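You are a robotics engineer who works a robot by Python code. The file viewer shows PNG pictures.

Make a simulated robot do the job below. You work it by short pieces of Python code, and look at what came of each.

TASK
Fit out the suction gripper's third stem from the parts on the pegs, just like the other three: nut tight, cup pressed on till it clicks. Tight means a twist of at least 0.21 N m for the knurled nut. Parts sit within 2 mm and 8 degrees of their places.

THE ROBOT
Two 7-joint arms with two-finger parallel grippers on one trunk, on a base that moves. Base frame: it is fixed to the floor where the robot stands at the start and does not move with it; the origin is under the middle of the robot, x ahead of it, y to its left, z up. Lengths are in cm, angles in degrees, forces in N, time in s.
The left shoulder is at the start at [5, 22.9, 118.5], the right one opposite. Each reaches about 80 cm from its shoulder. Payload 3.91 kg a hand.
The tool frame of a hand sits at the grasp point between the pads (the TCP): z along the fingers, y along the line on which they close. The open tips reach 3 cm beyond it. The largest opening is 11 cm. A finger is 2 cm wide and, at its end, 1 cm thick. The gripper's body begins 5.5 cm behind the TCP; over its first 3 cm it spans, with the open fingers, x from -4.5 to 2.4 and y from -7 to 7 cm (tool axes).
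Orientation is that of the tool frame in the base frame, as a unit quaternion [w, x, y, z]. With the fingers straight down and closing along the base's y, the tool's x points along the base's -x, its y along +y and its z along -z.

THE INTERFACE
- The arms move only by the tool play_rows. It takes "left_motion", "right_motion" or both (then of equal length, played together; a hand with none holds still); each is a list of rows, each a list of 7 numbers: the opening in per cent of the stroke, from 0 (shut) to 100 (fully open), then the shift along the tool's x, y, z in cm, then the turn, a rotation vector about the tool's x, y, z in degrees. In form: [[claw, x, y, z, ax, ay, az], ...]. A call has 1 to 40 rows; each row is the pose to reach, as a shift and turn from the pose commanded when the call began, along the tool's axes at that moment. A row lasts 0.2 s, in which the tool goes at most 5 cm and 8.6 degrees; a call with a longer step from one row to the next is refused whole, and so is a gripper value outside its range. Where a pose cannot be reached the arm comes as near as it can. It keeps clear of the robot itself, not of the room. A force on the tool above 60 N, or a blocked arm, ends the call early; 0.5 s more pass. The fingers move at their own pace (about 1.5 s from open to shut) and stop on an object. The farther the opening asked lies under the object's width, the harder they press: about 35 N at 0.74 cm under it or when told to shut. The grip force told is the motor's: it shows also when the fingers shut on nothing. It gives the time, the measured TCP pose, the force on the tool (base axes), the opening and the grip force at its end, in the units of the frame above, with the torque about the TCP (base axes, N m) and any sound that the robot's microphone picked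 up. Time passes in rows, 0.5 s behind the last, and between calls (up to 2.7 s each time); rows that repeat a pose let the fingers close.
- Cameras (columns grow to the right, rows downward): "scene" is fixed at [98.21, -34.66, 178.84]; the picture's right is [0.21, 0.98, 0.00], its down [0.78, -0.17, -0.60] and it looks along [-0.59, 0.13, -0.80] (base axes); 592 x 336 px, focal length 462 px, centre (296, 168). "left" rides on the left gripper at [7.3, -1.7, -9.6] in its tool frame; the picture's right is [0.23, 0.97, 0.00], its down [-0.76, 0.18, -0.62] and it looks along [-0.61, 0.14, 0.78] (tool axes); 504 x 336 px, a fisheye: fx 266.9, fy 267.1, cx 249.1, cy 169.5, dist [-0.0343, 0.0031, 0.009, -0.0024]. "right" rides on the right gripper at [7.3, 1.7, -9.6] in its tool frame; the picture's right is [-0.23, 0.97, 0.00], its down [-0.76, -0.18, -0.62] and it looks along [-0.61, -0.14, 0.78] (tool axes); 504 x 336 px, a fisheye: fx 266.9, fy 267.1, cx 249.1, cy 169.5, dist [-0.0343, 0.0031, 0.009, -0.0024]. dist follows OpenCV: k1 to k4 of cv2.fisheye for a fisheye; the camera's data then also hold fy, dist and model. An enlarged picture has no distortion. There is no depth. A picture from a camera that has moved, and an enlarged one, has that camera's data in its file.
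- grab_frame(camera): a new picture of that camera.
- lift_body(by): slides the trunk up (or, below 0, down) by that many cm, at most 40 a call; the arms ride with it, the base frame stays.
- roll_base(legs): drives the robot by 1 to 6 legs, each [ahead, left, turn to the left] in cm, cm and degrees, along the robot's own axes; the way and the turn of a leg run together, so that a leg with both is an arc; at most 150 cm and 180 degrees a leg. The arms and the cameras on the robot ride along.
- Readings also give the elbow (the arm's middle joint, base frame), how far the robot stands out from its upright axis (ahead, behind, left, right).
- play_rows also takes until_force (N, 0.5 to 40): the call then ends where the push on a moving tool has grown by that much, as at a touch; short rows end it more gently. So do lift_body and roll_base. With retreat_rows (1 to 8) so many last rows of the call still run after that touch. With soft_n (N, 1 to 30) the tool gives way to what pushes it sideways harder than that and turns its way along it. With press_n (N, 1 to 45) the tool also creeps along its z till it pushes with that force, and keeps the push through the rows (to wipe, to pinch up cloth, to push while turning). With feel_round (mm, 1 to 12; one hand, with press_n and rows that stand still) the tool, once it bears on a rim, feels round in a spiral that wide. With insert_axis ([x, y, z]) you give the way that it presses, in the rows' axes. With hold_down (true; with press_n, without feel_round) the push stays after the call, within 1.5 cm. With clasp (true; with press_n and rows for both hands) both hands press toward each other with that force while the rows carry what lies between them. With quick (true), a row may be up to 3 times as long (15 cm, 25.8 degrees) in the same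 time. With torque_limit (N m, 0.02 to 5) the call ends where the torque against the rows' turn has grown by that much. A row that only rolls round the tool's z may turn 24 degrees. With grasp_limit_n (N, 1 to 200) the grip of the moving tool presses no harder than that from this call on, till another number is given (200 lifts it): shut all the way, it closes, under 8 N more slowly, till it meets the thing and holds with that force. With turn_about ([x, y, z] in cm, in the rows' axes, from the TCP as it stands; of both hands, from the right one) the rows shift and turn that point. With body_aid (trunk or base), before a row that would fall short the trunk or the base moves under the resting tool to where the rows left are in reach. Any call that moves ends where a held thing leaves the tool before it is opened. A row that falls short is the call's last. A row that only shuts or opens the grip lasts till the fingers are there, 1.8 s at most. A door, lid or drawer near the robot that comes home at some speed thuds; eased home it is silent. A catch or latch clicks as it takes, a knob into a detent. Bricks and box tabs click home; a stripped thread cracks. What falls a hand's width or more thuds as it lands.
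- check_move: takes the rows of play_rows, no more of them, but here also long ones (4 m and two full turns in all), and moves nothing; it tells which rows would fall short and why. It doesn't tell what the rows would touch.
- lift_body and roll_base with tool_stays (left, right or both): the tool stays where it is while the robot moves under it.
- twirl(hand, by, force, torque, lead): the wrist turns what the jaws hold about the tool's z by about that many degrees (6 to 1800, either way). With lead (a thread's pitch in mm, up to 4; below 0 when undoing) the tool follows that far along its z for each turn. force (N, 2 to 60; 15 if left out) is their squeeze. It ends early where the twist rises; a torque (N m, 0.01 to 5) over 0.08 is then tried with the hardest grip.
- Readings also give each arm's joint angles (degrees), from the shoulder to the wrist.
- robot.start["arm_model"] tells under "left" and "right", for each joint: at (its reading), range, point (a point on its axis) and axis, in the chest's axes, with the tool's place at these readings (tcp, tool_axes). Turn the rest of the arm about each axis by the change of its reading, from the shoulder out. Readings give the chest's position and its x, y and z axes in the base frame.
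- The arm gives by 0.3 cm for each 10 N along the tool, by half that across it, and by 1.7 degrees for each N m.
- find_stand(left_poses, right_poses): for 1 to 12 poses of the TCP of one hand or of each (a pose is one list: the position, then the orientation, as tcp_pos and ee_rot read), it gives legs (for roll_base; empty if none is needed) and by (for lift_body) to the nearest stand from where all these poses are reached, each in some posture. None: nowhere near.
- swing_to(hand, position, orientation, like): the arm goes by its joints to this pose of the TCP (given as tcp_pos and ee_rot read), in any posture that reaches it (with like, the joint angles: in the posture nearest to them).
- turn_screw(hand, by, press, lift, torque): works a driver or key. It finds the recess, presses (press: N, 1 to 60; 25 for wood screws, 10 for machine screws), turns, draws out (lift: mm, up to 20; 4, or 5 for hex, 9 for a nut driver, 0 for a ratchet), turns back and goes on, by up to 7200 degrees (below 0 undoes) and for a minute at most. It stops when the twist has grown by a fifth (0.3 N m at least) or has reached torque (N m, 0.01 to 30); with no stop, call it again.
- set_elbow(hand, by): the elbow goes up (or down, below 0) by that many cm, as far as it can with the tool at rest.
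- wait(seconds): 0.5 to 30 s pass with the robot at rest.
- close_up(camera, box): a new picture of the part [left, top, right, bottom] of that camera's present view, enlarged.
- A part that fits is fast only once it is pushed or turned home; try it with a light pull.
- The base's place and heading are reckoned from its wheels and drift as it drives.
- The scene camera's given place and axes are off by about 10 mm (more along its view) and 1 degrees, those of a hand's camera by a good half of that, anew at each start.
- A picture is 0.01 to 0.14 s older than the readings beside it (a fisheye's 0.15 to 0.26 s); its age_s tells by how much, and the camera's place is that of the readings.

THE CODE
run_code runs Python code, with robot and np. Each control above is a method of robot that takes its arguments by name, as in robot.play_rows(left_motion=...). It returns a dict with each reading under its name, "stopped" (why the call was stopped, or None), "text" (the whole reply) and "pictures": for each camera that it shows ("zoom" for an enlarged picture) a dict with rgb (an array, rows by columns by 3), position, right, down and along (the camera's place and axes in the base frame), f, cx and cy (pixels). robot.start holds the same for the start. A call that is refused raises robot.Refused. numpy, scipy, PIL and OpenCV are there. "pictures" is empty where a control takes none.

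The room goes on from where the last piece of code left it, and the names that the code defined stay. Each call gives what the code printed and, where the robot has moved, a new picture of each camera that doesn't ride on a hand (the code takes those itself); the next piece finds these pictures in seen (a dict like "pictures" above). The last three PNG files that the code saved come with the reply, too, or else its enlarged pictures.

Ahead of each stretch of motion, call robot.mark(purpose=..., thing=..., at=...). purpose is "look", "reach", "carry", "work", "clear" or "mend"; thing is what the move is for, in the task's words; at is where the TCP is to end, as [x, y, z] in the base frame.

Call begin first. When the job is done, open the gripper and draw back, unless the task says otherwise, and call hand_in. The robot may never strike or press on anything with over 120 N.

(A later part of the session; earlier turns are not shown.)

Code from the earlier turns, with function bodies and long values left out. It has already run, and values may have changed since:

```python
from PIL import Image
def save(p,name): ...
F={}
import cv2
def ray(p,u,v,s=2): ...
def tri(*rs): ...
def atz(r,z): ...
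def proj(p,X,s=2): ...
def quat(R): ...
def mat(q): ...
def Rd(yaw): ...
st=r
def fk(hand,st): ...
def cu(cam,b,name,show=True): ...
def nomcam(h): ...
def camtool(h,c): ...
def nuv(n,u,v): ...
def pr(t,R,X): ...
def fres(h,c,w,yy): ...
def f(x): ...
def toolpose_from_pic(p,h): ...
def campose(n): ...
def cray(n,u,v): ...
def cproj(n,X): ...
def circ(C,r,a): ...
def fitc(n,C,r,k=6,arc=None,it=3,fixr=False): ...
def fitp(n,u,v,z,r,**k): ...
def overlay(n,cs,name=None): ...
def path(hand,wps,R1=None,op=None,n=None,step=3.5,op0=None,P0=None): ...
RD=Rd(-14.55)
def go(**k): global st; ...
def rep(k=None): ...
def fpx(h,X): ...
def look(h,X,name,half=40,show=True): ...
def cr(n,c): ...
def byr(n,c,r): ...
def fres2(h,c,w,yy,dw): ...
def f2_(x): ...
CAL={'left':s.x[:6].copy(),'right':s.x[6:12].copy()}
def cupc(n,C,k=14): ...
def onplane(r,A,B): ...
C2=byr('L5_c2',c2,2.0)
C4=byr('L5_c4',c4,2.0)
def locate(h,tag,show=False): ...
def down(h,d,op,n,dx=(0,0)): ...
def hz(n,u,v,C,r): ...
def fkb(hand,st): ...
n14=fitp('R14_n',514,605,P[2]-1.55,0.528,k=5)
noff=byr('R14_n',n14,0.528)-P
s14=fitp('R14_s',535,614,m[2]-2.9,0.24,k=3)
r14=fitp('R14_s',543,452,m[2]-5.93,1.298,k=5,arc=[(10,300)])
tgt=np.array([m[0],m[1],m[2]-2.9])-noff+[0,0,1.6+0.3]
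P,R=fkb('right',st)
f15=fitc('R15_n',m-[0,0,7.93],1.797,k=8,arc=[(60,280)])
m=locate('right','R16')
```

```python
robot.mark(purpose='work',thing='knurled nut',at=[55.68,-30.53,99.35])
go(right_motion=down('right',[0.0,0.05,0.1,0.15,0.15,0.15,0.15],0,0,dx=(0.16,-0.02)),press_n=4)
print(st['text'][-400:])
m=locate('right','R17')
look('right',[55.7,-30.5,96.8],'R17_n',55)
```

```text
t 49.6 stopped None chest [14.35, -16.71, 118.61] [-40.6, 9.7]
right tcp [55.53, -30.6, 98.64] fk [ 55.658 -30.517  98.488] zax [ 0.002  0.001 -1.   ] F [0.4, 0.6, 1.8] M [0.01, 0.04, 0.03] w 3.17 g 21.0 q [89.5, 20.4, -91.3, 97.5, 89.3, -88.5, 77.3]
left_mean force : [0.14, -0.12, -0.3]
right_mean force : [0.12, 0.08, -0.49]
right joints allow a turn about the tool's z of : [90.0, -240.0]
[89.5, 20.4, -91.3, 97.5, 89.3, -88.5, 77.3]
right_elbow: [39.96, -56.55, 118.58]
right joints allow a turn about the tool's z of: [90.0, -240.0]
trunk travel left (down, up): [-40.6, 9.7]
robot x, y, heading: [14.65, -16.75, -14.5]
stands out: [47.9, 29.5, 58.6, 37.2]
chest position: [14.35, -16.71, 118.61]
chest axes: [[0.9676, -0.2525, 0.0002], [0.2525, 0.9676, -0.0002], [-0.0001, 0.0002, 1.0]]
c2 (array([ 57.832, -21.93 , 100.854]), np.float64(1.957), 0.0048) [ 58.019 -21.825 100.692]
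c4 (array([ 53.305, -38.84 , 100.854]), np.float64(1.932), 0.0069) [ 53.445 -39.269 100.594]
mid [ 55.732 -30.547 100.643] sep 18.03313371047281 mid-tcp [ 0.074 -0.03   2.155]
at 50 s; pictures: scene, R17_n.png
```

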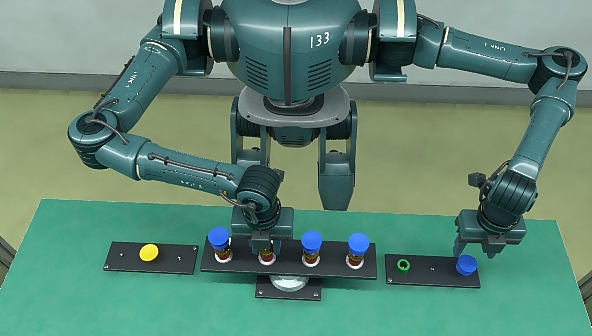

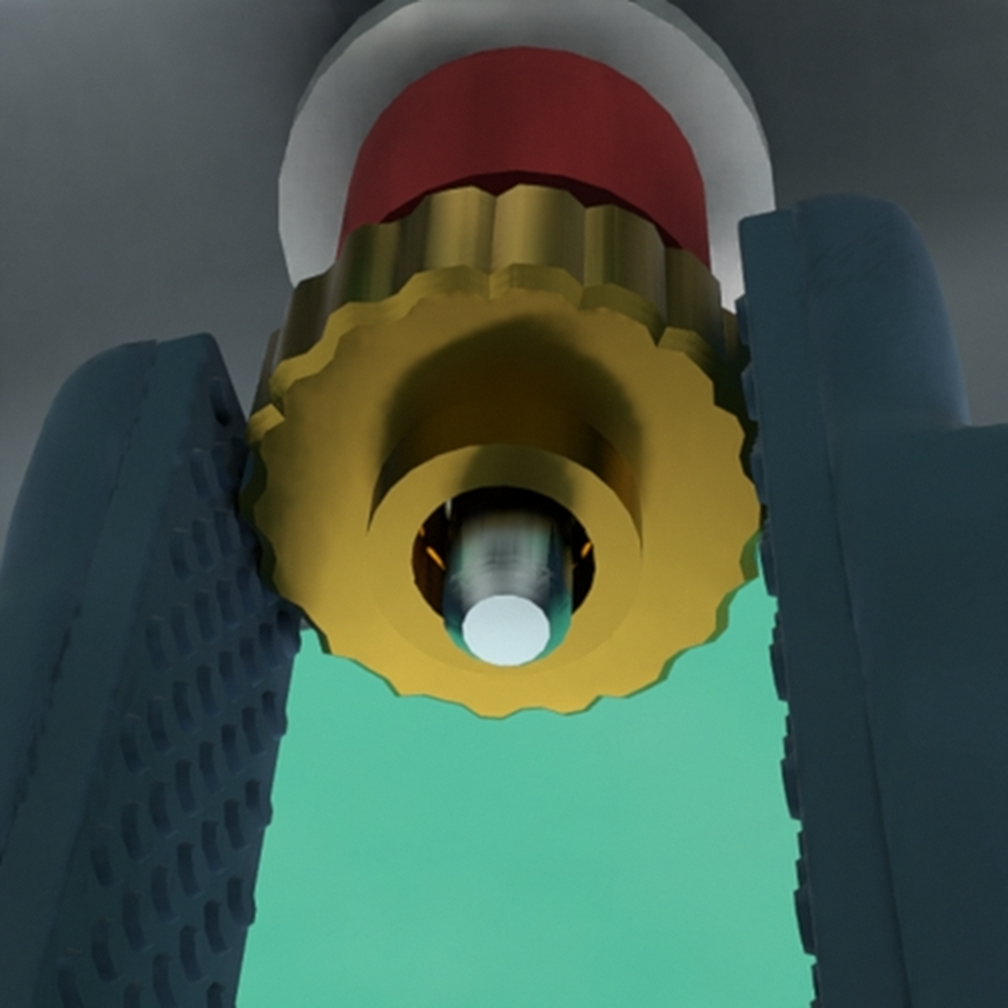

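```python
robot.mark(purpose='work',thing='knurled nut',at=[55.66,-30.52,97.8])
go(right_motion=[[0,0,0,0,0,0,a] for a in (5,17,32,47,62,74,80,80)],press_n=4,torque_limit=0.15)
def nutlook(tag):
    P,R=fkb('right',st)
    look('right',P-[0,0,2.6],tag,62,False)
    n=fitc(tag,P+R@np.array([-0.07,0,1.4]),0.798,k=14,arc=[(yawdeg()-90,yawdeg()+90)],fixr=True)
    overlay(tag,[n],tag); return n
def yawdeg():
    P,R=fkb('right',st); v=R@camtool('right',CAL['right'])[0]; return np.degrees(np.arctan2(v[1],v[0]))
print(nutlook('R18'))
```

```text
t 51.5 stopped None chest [14.36, -16.7, 118.61] [-40.6, 9.7]
right tcp [55.73, -30.46, 98.58] fk [ 55.756 -30.467  98.506] zax [ 0.002  0.001 -1.   ] F [0.9, 2.4, 2.7] M [-0.01, -0.01, 0.02] w 3.17 g 20.6 q [87.2, 20.2, -88.5, 97.2, 87.4, -90.8, 157.2]
right joints allow a turn about the tool's z of : [10.0, -320.0]
(array([ 55.74 , -30.536,  97.106]), 0.798, 0.0035)
at 51 s; pictures: scene, R18.png
```

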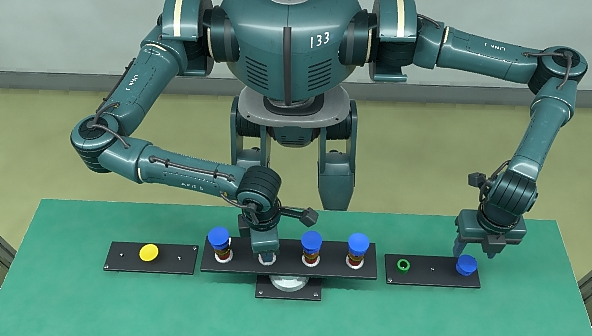

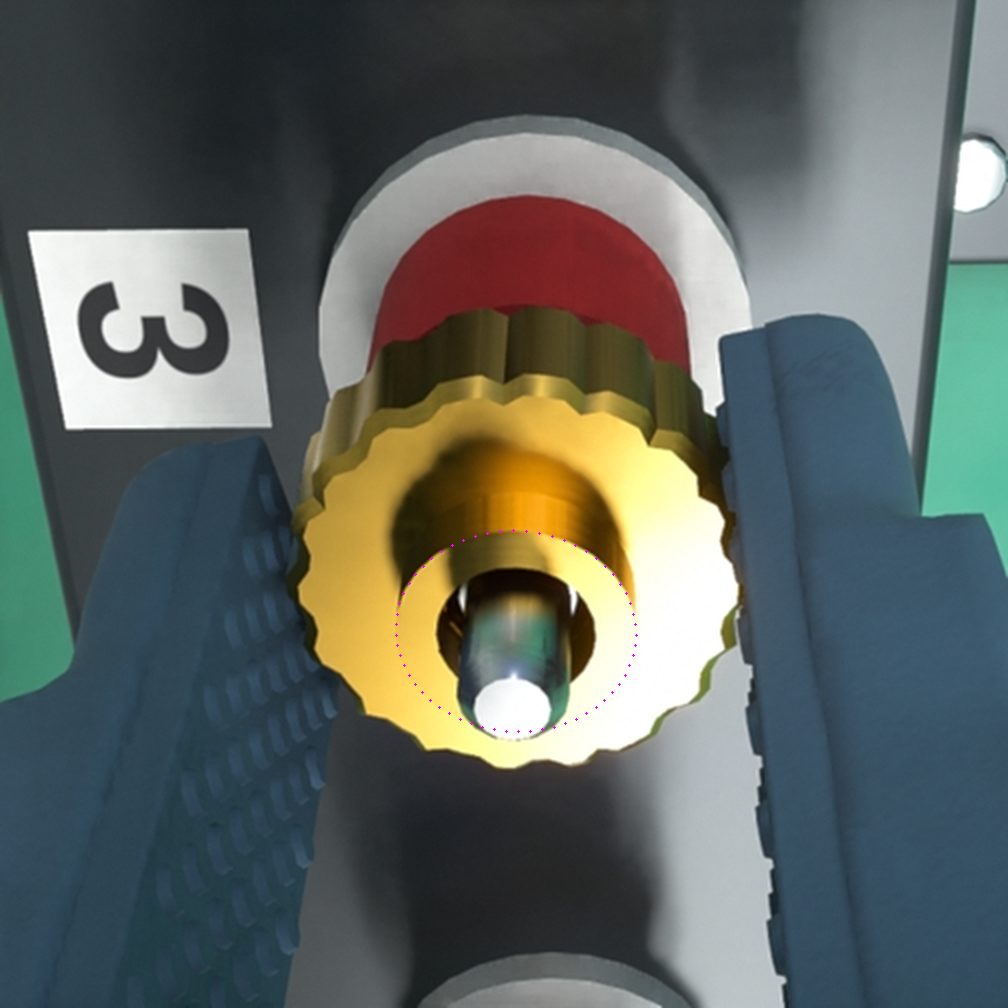

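```python
n18=nutlook('R18'); print('tip above collar',hz('R18',512,707,n18[0],0)[2]-n18[0][2],'collar above sleeve foot',n18[0][2]-hz('R18',528,195,n18[0],1.3)[2])
st=robot.twirl(hand='right',by=720,force=15,torque=0.33,lead=1.5)
print(st['text'])
print(fkb('right',st)[0]); n19=nutlook('R19'); print(n19)
```

```text
tip above collar 0.8210763665526741 collar above sleeve foot 4.325990046607799
clock: 85.8
left_tcp_pos: [64.38, 10.18, 97.28]
left_ee_rot: [0.002, 0.126, 0.992, 0.001]
left_ft_force: [0.1, -0.4, 0.5]
left_mean force: [0.08, 0.04, -0.29]
left_moment: [-0.01, 0.01, 0.01]
left_gripper_width: 5.7
left_grip_force: 0.0
left_joint angles: [93.5, 75.3, -98.5, 106.2, -90.8, 84.6, -148.9]
left_elbow: [41.69, 30.08, 119.17]
right_tcp_pos: [55.74, -30.55, 98.09]
right_ee_rot: [-0.007, -0.676, 0.736, -0.004]
right_ft_force: [-0.8, 0.0, 0.3]
right_mean force: [-0.05, -0.18, -0.02]
right_moment: [-0.01, 0.04, 0.0]
right_gripper_width: 4.83
right_grip_force: 0.1
right_joint angles: [73.1, 17.4, -72.1, 96.8, 74.7, -105.1, -24.9]
right_elbow: [39.66, -54.51, 110.3]
trunk travel left (down, up): [-40.6, 9.7]
robot x, y, heading: [14.65, -16.75, -14.5]
stands out: [49.4, 29.5, 58.6, 36.5]
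chest position: [14.36, -16.73, 118.6]
chest axes: [[0.9676, -0.2525, 0.0], [0.2525, 0.9676, 0.0], [0.0, 0.0, 1.0]]
fingers rolled: 720.0
strokes: 6
[ 55.725 -30.505  98.147]
(array([ 55.748, -30.45 ,  96.746]), 0.798, 0.0041)
at 86 s; pictures: scene, R18.png, R19.png
```

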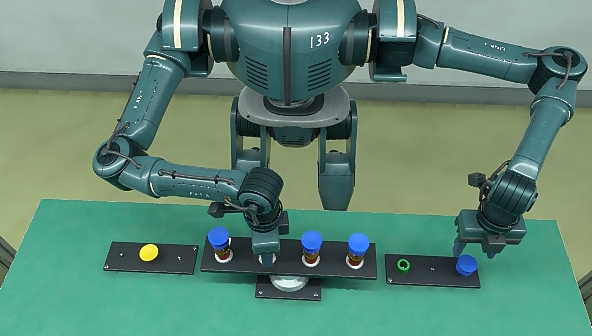

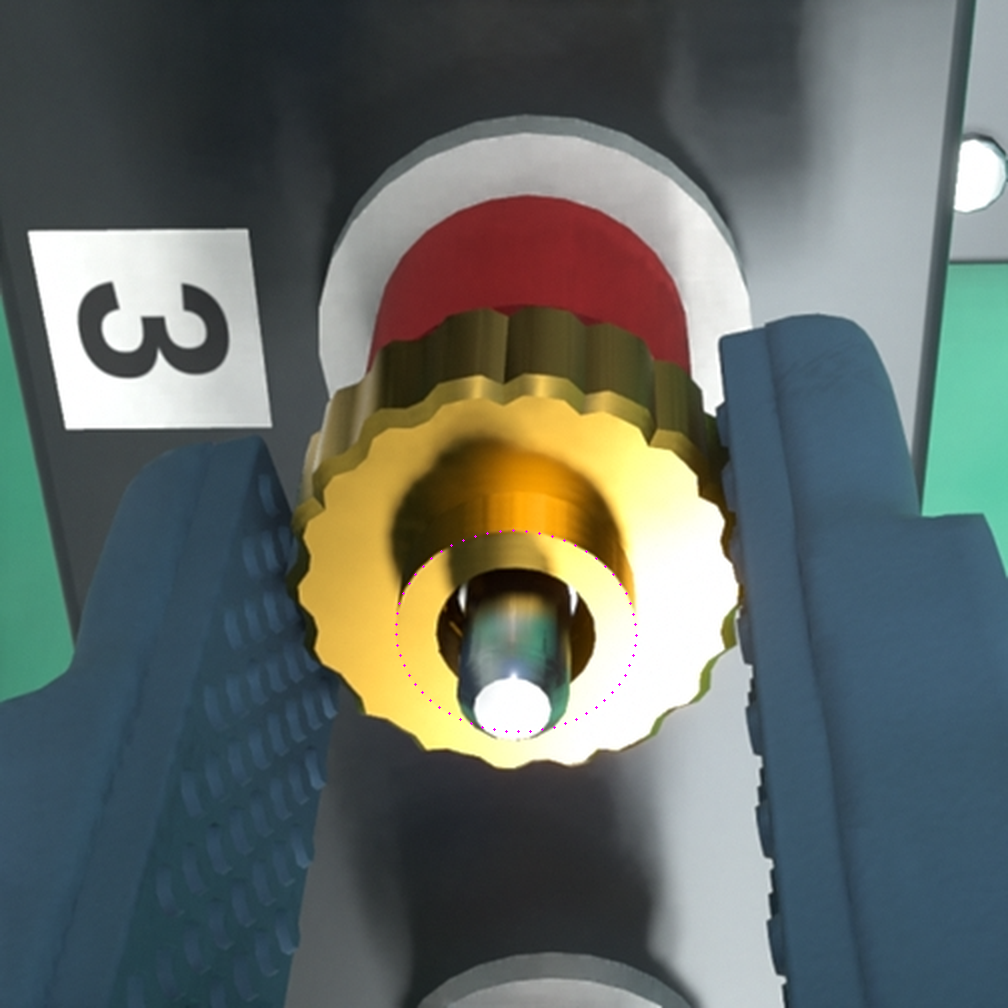

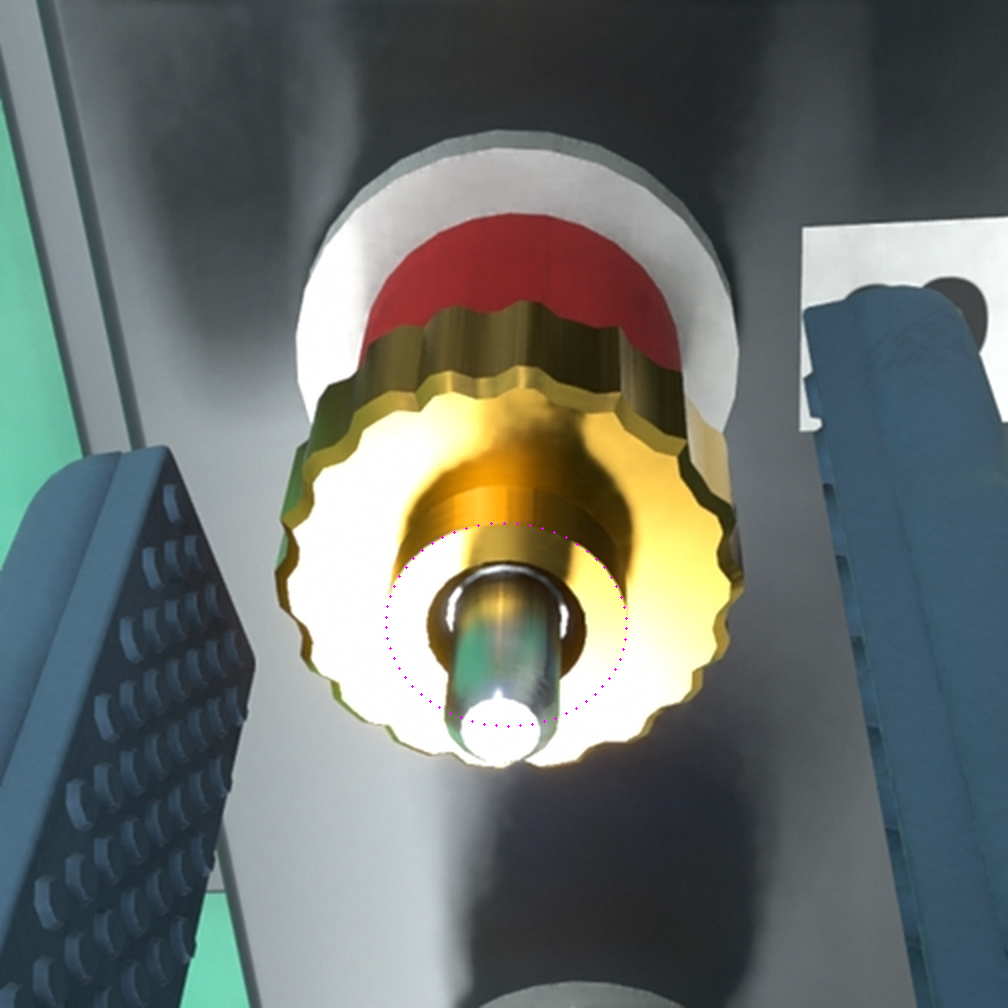

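```python
print('tip above collar',hz('R19',500,730,n19[0],0)[2]-n19[0][2],'collar above sleeve foot',n19[0][2]-hz('R19',520,213,n19[0],1.3)[2])
st=robot.twirl(hand='right',by=1440,force=15,torque=0.33,lead=1.5)
rep({'right_motion':1}); print(st['text'][-350:])
n20=nutlook('R20'); print(n20)
```

```text
tip above collar 1.1645025484471745 collar above sleeve foot 3.9708663378274167
t 120.9 stopped the twist at the wrist rose to the torque asked for chest [14.36, -16.73, 118.6] [-40.6, 9.7]
right tcp [55.77, -30.31, 97.84] fk [ 55.712 -30.472  97.815] zax [-0.007 -0.013 -1.   ] F [-0.2, 0.0, 0.0] M [-0.03, 0.05, -0.01] w 4.9 g 0.0 q [69.3, 16.3, -68.0, 96.7, 71.2, -108.1, 21.1]
left_mean force : [0.41, 0.19, 0.23]
right_mean force : [-0.02, -0.14, 0.39]
fingers rolled : 645.0
strokes : 7
 -53.75, 108.47]
trunk travel left (down, up): [-40.6, 9.7]
robot x, y, heading: [14.65, -16.75, -14.5]
stands out: [49.4, 29.5, 58.6, 36.1]
chest position: [14.36, -16.73, 118.6]
chest axes: [[0.9676, -0.2525, 0.0], [0.2525, 0.9676, 0.0], [0.0, 0.0, 1.0]]
fingers rolled: 645.0
strokes: 7
stopped: the twist at the wrist rose to the torque asked for
(array([ 55.776, -30.487,  96.415]), 0.798, 0.0027)
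at 121 s; pictures: scene, R20.png
```

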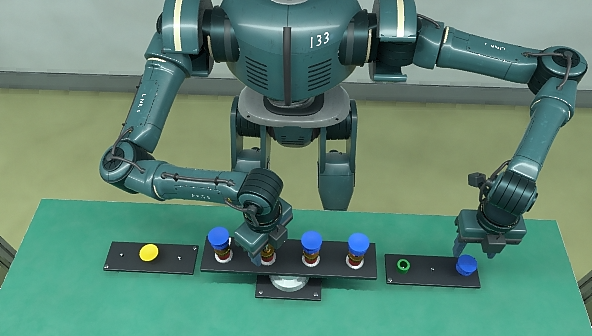

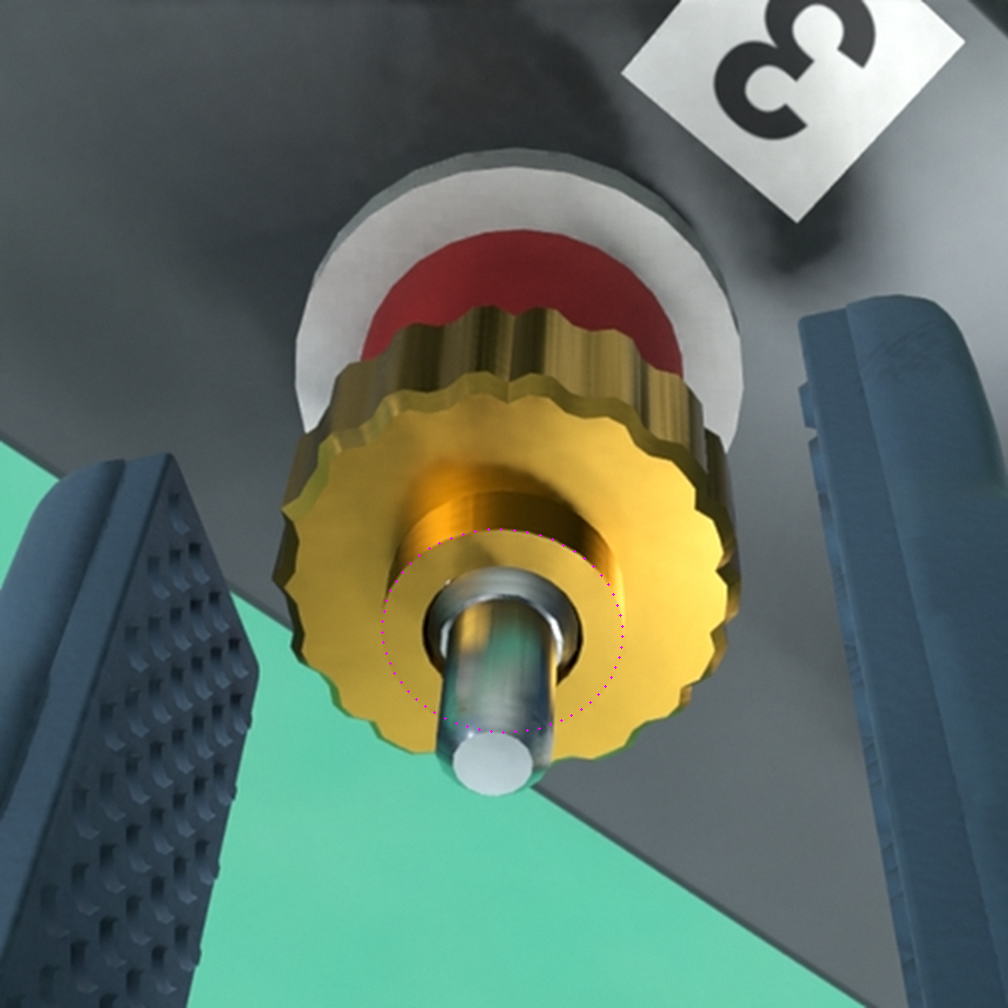

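```python
print('tip above collar',hz('R20',493,763,n20[0],0)[2]-n20[0][2],'collar above sleeve foot',n20[0][2]-hz('R20',520,229,n20[0],1.3)[2], 'knurl top',n20[0][2]-hz('R20',525,375,n20[0],1.6)[2],'knurl bottom',n20[0][2]-hz('R20',520,306,n20[0],1.6)[2])
print(fpx('left',[55.7,-30.5,95]),fpx('right',C2-[0,0,6]),fpx('right',C4-[0,0,6]))
try: look('left',[55.7,-30.5,95],'L20',35)
except Exception as e: print(e)
look('right',C4-[0,0,5],'R20_c4',45)
```

```text
tip above collar 1.4313970403758134 collar above sleeve foot 3.71059365599325 knurl top 0.5817903303028942 knurl bottom 1.6249958468812054
[-110.55   105.583] [339.783 203.291] [106.435  39.592]
-75 is not a number from 0 to 504
at 121 s; pictures: R20_c4.png
```

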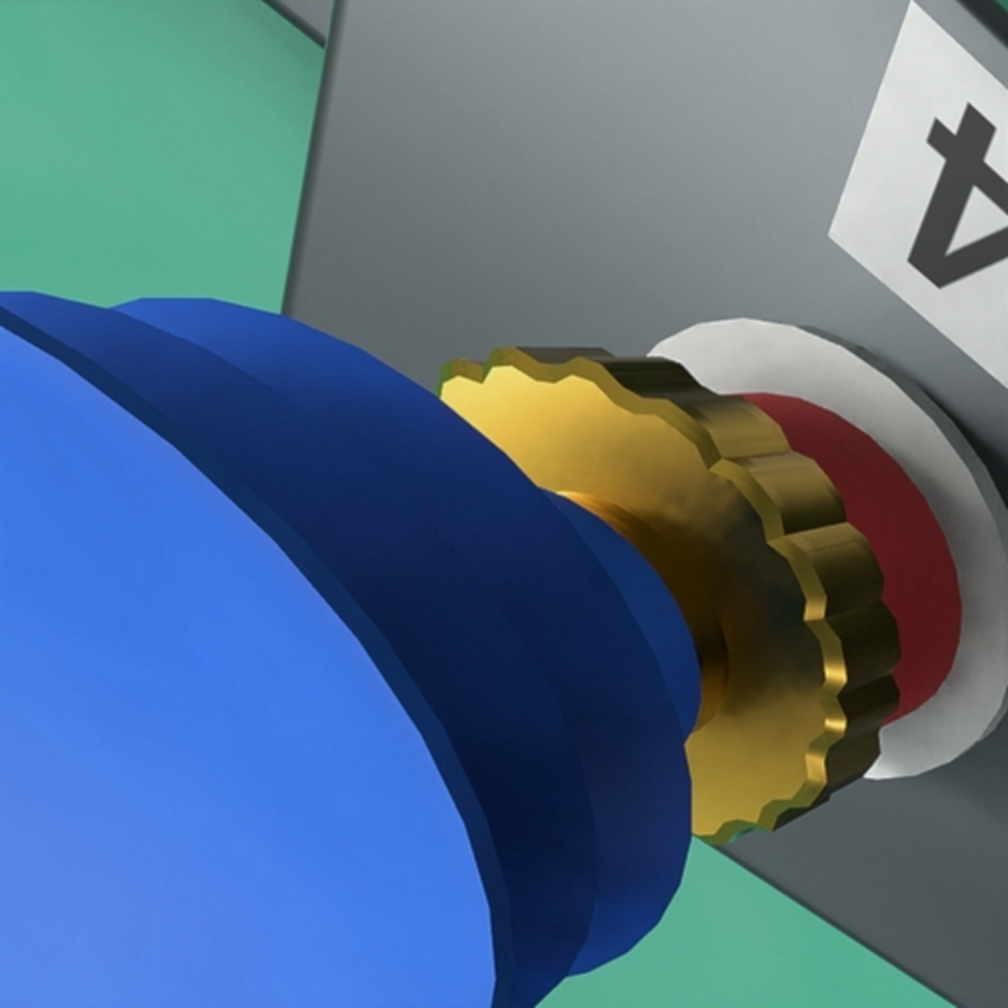

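```python
for n,CC in (('R17_c4',[53.445,-39.269,100.594]),('L6_c2',[58.085,-21.711,100.648])):
    CC=np.array(CC); zf=CC[2]-7.93
    overlay(n,[(np.r_[CC[:2],zf],1.8),(np.r_[CC[:2],zf],1.3),(np.r_[CC[:2],zf+3.13],1.6),(np.r_[CC[:2],zf+2.08],1.6),(np.r_[CC[:2],zf+3.7],0.8)])
o,_=campose('R20_c4'); a0=np.degrees(np.arctan2(o[1]+39.2,o[0]-53.4))
ff=fitc('R20_c4',[53.45,-39.2,92.7],1.3,k=20,arc=[(a0-60,a0+60)],fixr=True); print(ff)
overlay('R20_c4',[ff,(ff[0],1.8),(ff[0]+[0,0,3.13],1.6),(ff[0]+[0,0,2.08],1.6)])
```

```text
(array([ 53.473, -39.247,  92.7  ]), 1.3, 0.004)
at 121 s; pictures: R17_c4_o.png, L6_c2_o.png, R20_c4_o.png
```

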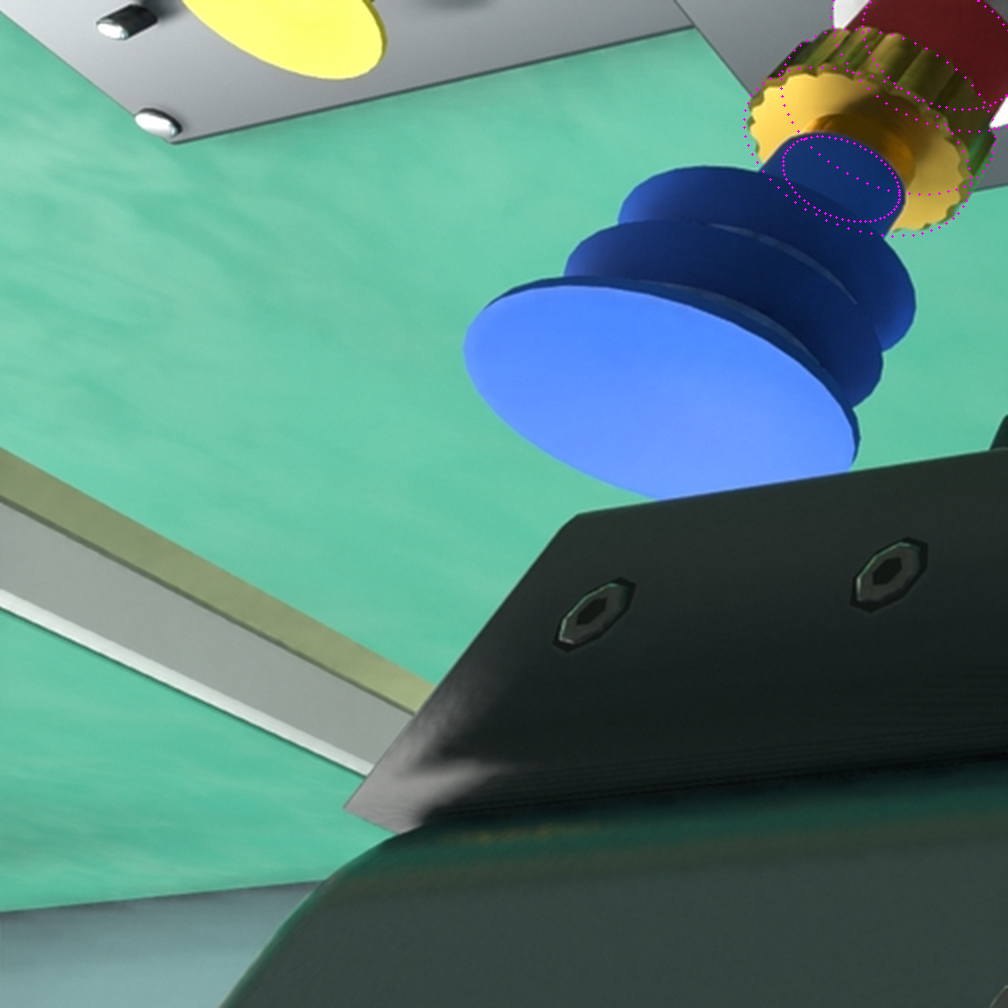

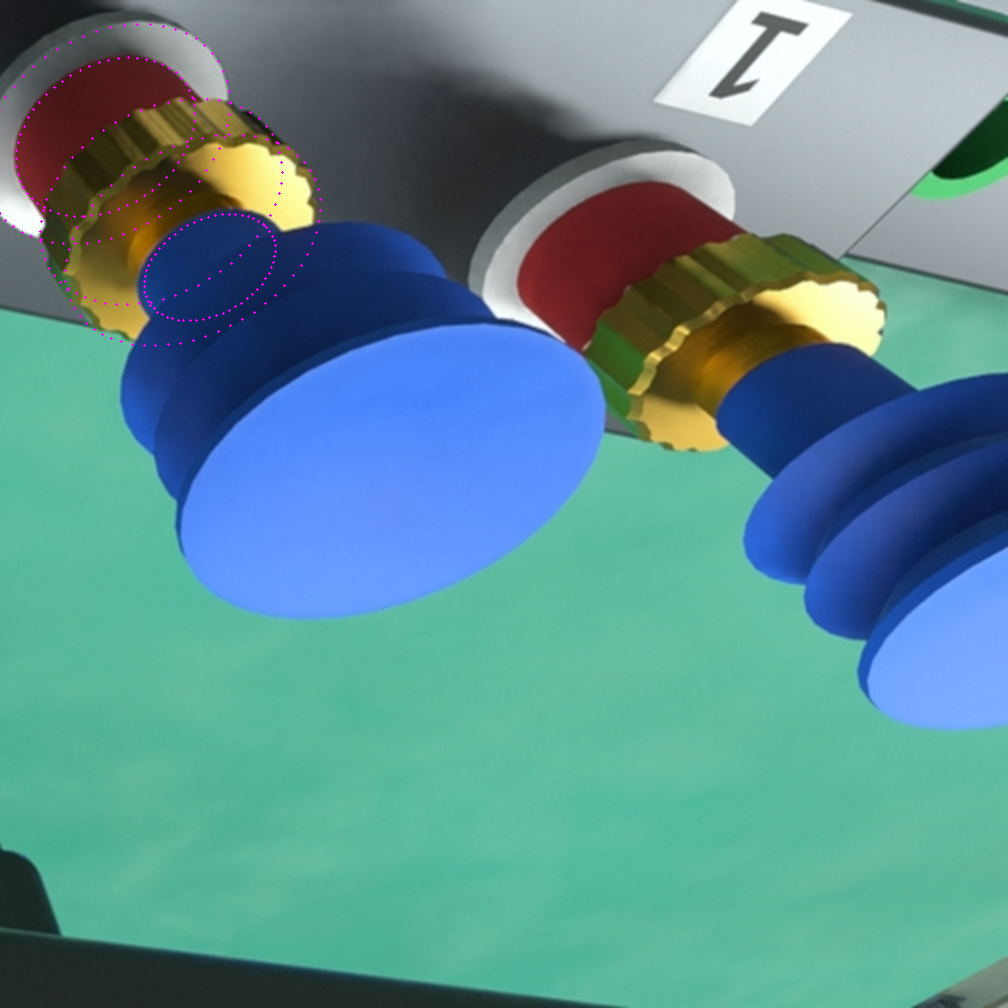

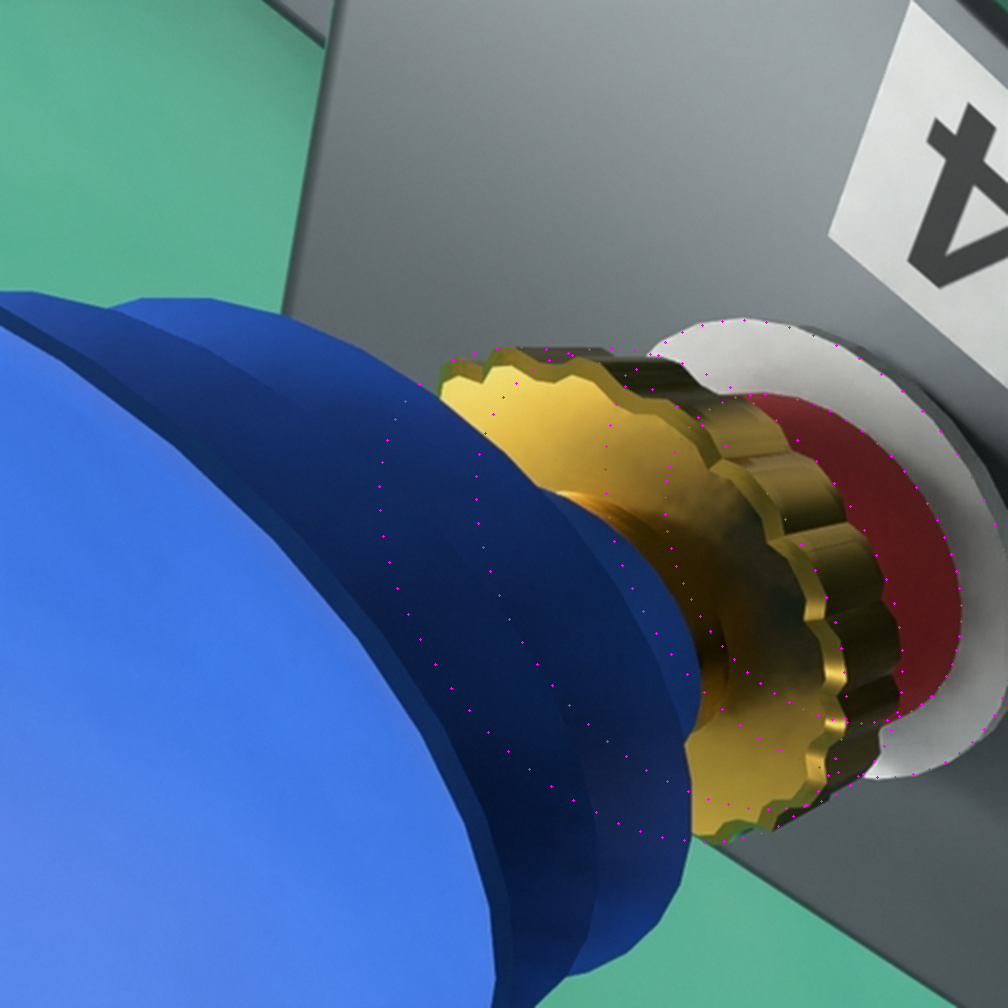

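```python
look('left',[64.6,10.68,89],'L20_b',55,False)
b20=cupc('L20_b',[64.6,10.68,89.7]); CUP=byr('L20_b',b20,2.0); print(b20,CUP,fkb('left',st)[0])
nv=np.array([0.968,-0.251,0]); sv=np.array([0.251,0.968,0]); S3=np.array([55.72,-30.5,0])
def fpx2(h,P,Rt,X):
    t,R=camtool(h,CAL[h]); d=(np.array(X,float)-(P+Rt@t))@(Rt@R); p=F[h]
    K=np.array([[p['f'],0,p['cx']],[0,p['fy'],p['cy']],[0,0,1]])
    return cv2.fisheye.projectPoints(d.reshape(1,1,3),np.zeros(3),np.zeros(3),K,np.array(p['dist']))[0][0,0]
for dn,ds,z in [(-13,-28,100),(-14,-27,101),(-12,-28,102)]:
    PK=S3+dn*nv+ds*sv+[0,0,z]; print(PK,[fpx2('right',PK,RD,S3+[0,0,zz]) for zz in (93,98,103)])
p=robot.grab_frame(camera='right')['pictures']['right']; Image.fromarray(p['rgb']).resize((1008,672),Image.LANCZOS).save('right.png')
```

```text
(array([64.663, 10.62 , 89.7  ]), np.float64(2.028), 0.0036) [64.568 10.616 89.914] [64.381 10.423 97.116]
[ 36.108 -54.341 100.   ] [array([494.129, 171.472]), array([516.41 , 199.692]), array([539.206, 232.681])]
[ 35.391 -53.122 101.   ] [array([482.644, 173.981]), array([503.874, 201.804]), array([525.696, 234.319])]
[ 37.076 -54.592 102.   ] [array([487.725, 155.172]), array([510.395, 181.438]), array([534.114, 212.641])]
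at 121 s; pictures: right.png
```

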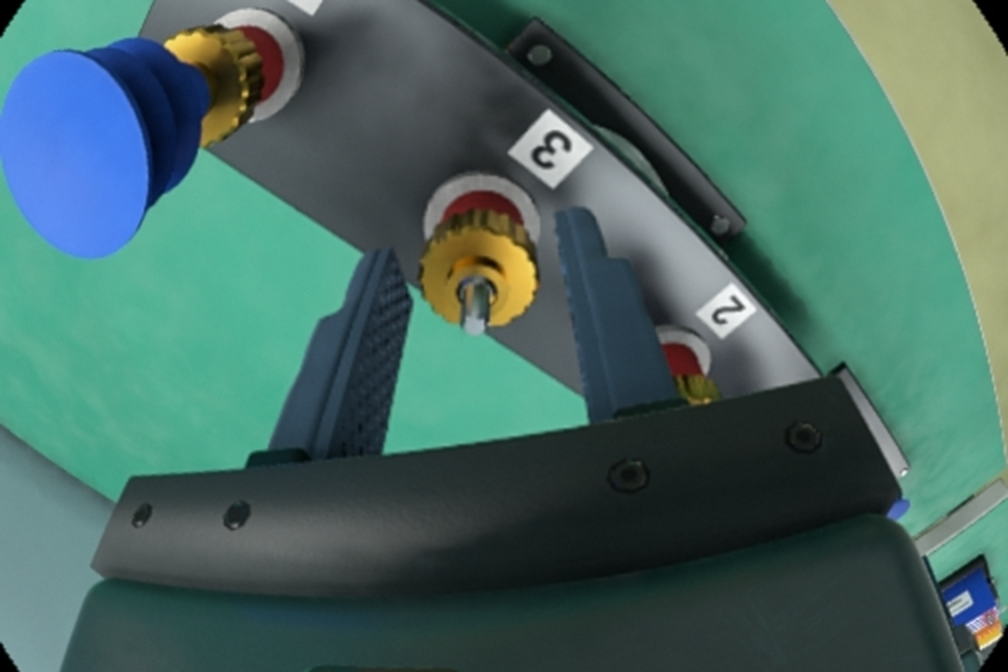

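```python
PK=S3-14*nv-26*sv+[0,0,102]
for yw in (-8,-5,-2): print(yw,[fpx2('right',PK,Rd(yw),S3+[0,0,zz]) for zz in (93,98,103)])
P,R=fkb('right',st)
rr_=path('right',[[P[0],P[1],110],[P[0],P[1],112],[PK[0]+5,PK[1]+6,110],PK],Rd(-7),45,n=15)
for rw in rr_: print((P+R@np.array(rw[1:4])).round(1),round(rw[6]),end=' ')
ll_=path('left',[[CUP[0],CUP[1],94.5],[CUP[0],CUP[1],91.3]],RD,52,n=15)
print(robot.check_move(left_motion=ll_,right_motion=rr_)['text'])
```

```text
-8 [array([458.182, 189.815]), array([476.698, 217.964]), array([495.663, 250.53 ])]
-5 [array([450.665, 198.062]), array([468.105, 226.474]), array([485.866, 259.122])]
-2 [array([442.872, 205.903]), array([459.27, 234.54]), array([475.881, 267.24 ])]
[ 55.7 -30.5  98.3] 1 [ 55.7 -30.5  99.8] 2 [ 55.7 -30.5 102. ] 5 [ 55.4 -30.8 104.8] 8 [ 54.3 -32.  107.7] 12 [ 52.  -34.4 109.3] 16 [ 49.3 -37.2 109.5] 20 [ 46.6 -40.1 109.1] 25 [ 44.  -42.9 108.2] 29 [ 41.6 -45.5 107.1] 33 [ 39.5 -47.8 105.9] 37 [ 37.8 -49.7 104.5] 40 [ 36.6 -51.  103.3] 43 [ 35.9 -51.9 102.4] 44 [ 35.6 -52.2 102. ] 45 every row is in reach
at 121 s; pictures: scene
```

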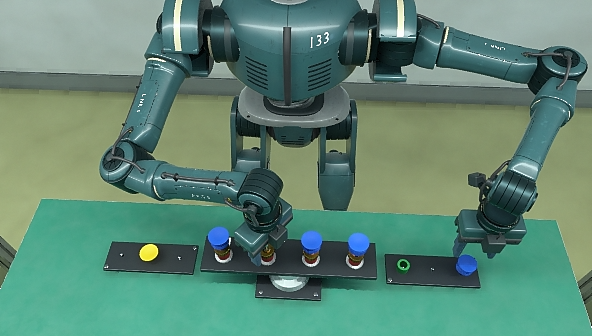

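```python
robot.mark(purpose='reach',thing='blue cup (right hand draws back from the nut)',at=[float(CUP[0]),float(CUP[1]),91.3])
go(left_motion=ll_,right_motion=rr_)
look('left',CUP,'L21_b',70)
b21=cupc('L21_b',CUP); print(b21,byr('L21_b',b21,2.0)-fkb('left',st)[0])
look('right',S3+[0,0,97],'R21_s',35)
```

```text
t 124.5 stopped None chest [14.36, -16.73, 118.62] [-40.6, 9.7]
left tcp [64.53, 10.61, 91.39] fk [64.513 10.713 91.367] zax [-0.003  0.002 -1.   ] F [0.0, 0.3, -0.2] M [0.02, 0.01, 0.03] w 5.7 g 0.1 q [87.0, 73.7, -101.4, 103.5, -94.2, 76.5, -149.4]
right tcp [35.56, -52.16, 101.98] fk [ 35.565 -52.107 101.985] zax [ 0.003 -0.002 -1.   ] F [0.9, 0.0, -0.3] M [-0.04, -0.02, -0.02] w 4.9 g 0.0 q [88.1, 81.1, -82.0, 138.9, 94.2, -94.2, 50.5]
left joints allow a turn about the tool's z of : [20.0, -320.0]
right joints allow a turn about the tool's z of : [120.0, -220.0]
(array([64.589, 10.669, 89.914]), np.float64(1.994), 0.0043) [ 0.096 -0.044 -1.482]
at 124 s; pictures: scene, L21_b.png, R21_s.png
```

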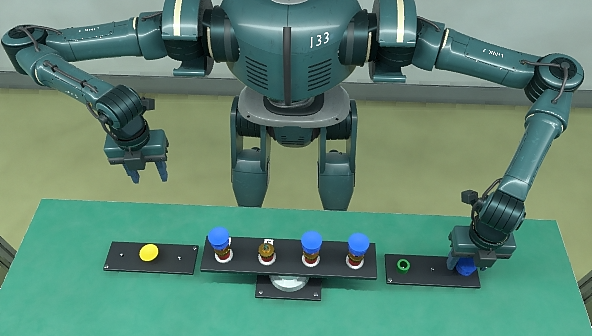

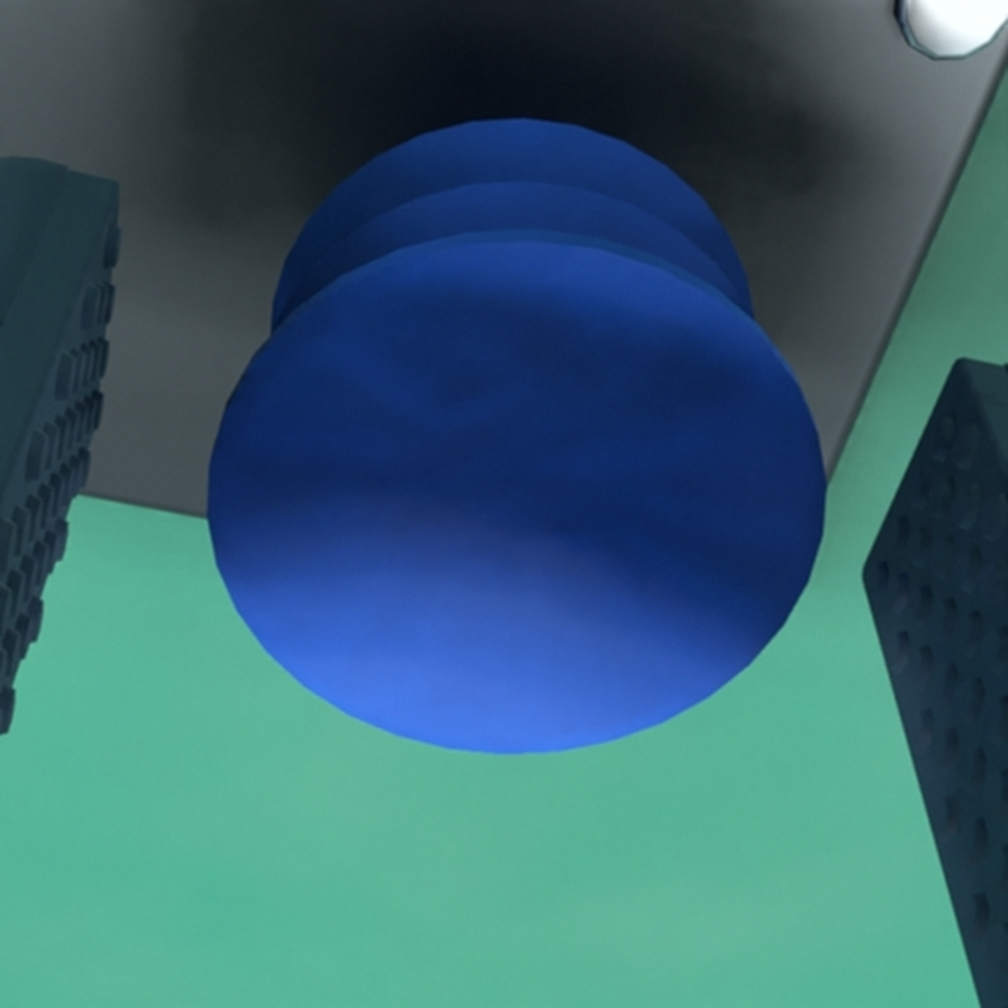

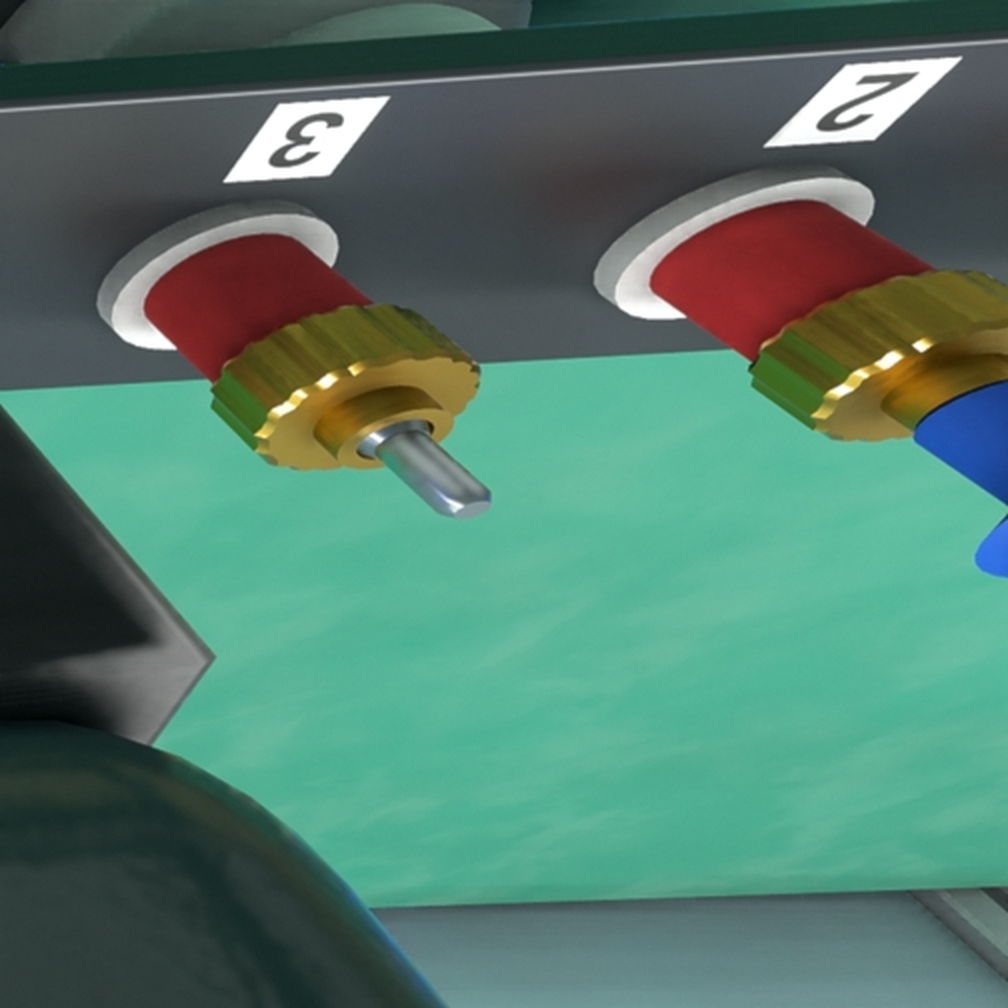

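```python
go(left_motion=[[0,0,0,0,0,0,0]],grasp_limit_n=30)
look('left',CUP,'L22_b',70,False)
if 3.0<st['left_gripper_width']<4.2:
    P,R=fkb('left',st)
    robot.mark(purpose='carry',thing='blue cup',at=[55.68,-30.45,104.4])
    rows=path('left',[[P[0],P[1],106],[P[0],P[1],118],[57,-25,116],[55.68,-30.45,118],[55.68,-30.45,104.4]],RD,0,n=22)
    for rw in rows: print((P+R@np.array(rw[1:4])).round(1),end=' ')
    go(left_motion=rows)
    m=locate('left','L23')
    P,R=fkb('left',st)
    look('left',P-[0,0,1.5],'L23_b',70)
    b23=cupc('L23_b',P+[0.1,0,-1.5]); print(b23,byr('L23_b',b23,2.0)-P)
    look('right',S3+[0,0,99],'R23_s',35)
```

```text
t 125.6 stopped None chest [14.36, -16.73, 118.62] [-40.6, 9.7]
left tcp [64.55, 10.62, 91.4] fk [64.5   10.665 91.366] zax [-0.004  0.003 -1.   ] F [0.3, 0.3, -0.4] M [-0.04, -0.01, 0.0] w 3.87 g 27.3 q [87.0, 73.6, -101.4, 103.5, -94.2, 76.6, -149.4]
left_mean force : [0.11, 0.23, 0.11]
right_mean force : [-0.06, -0.11, -0.24]
left joints allow a turn about the tool's z of : [20.0, -320.0]
[64.5 10.7 91.7] [64.5 10.7 92.8] [64.5 10.6 94.6] [64.5 10.5 96.9] [64.4 10.1 99.6] [ 64.2   9.3 102.7] [ 63.8   7.6 105.9] [ 63.3   5.  108.7] [ 62.6   1.7 110.9] [ 61.8  -2.1 112.6] [ 60.9  -6.1 113.8] [ 60.1 -10.3 114.6] [ 59.2 -14.4 115. ] [ 58.3 -18.4 115.1] [ 57.5 -22.1 114.7] [ 56.8 -25.5 113.8] [ 56.2 -28.2 112.1] [ 55.9 -29.7 109.8] [ 55.7 -30.3 107.6] [ 55.7 -30.4 105.9] [ 55.7 -30.4 104.8] [ 55.7 -30.5 104.4] t 130.3 stopped None chest [14.37, -16.72, 118.64] [-40.6, 9.7]
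left tcp [55.58, -30.53, 104.43] fk [ 55.631 -30.43  104.417] zax [ 0.001 -0.005 -1.   ] F [-0.7, 0.3, -0.9] M [-0.01, 0.04, -0.01] w 3.87 g 27.4 q [100.1, 9.7, -93.5, 88.7, -80.1, 88.2, -101.7]
left joints allow a turn about the tool's z of : [70.0, -310.0]
c2 (array([ 57.773, -21.997, 100.854]), np.float64(1.945), 0.0002) [ 58.019 -21.759 100.524]
c4 (array([ 53.317, -38.922, 100.854]), np.float64(1.95), 0.0005) [ 53.426 -39.14  100.555]
mid [ 55.723 -30.449 100.539] sep 17.977453495707298 mid-tcp [ 0.092 -0.019 -3.878]
(array([ 55.759, -30.477, 102.917]), np.float64(2.02), 0.0096) [ 0.062 -0.046 -1.405]
at 130 s; pictures: scene, L23_b.png, R23_s.png
```

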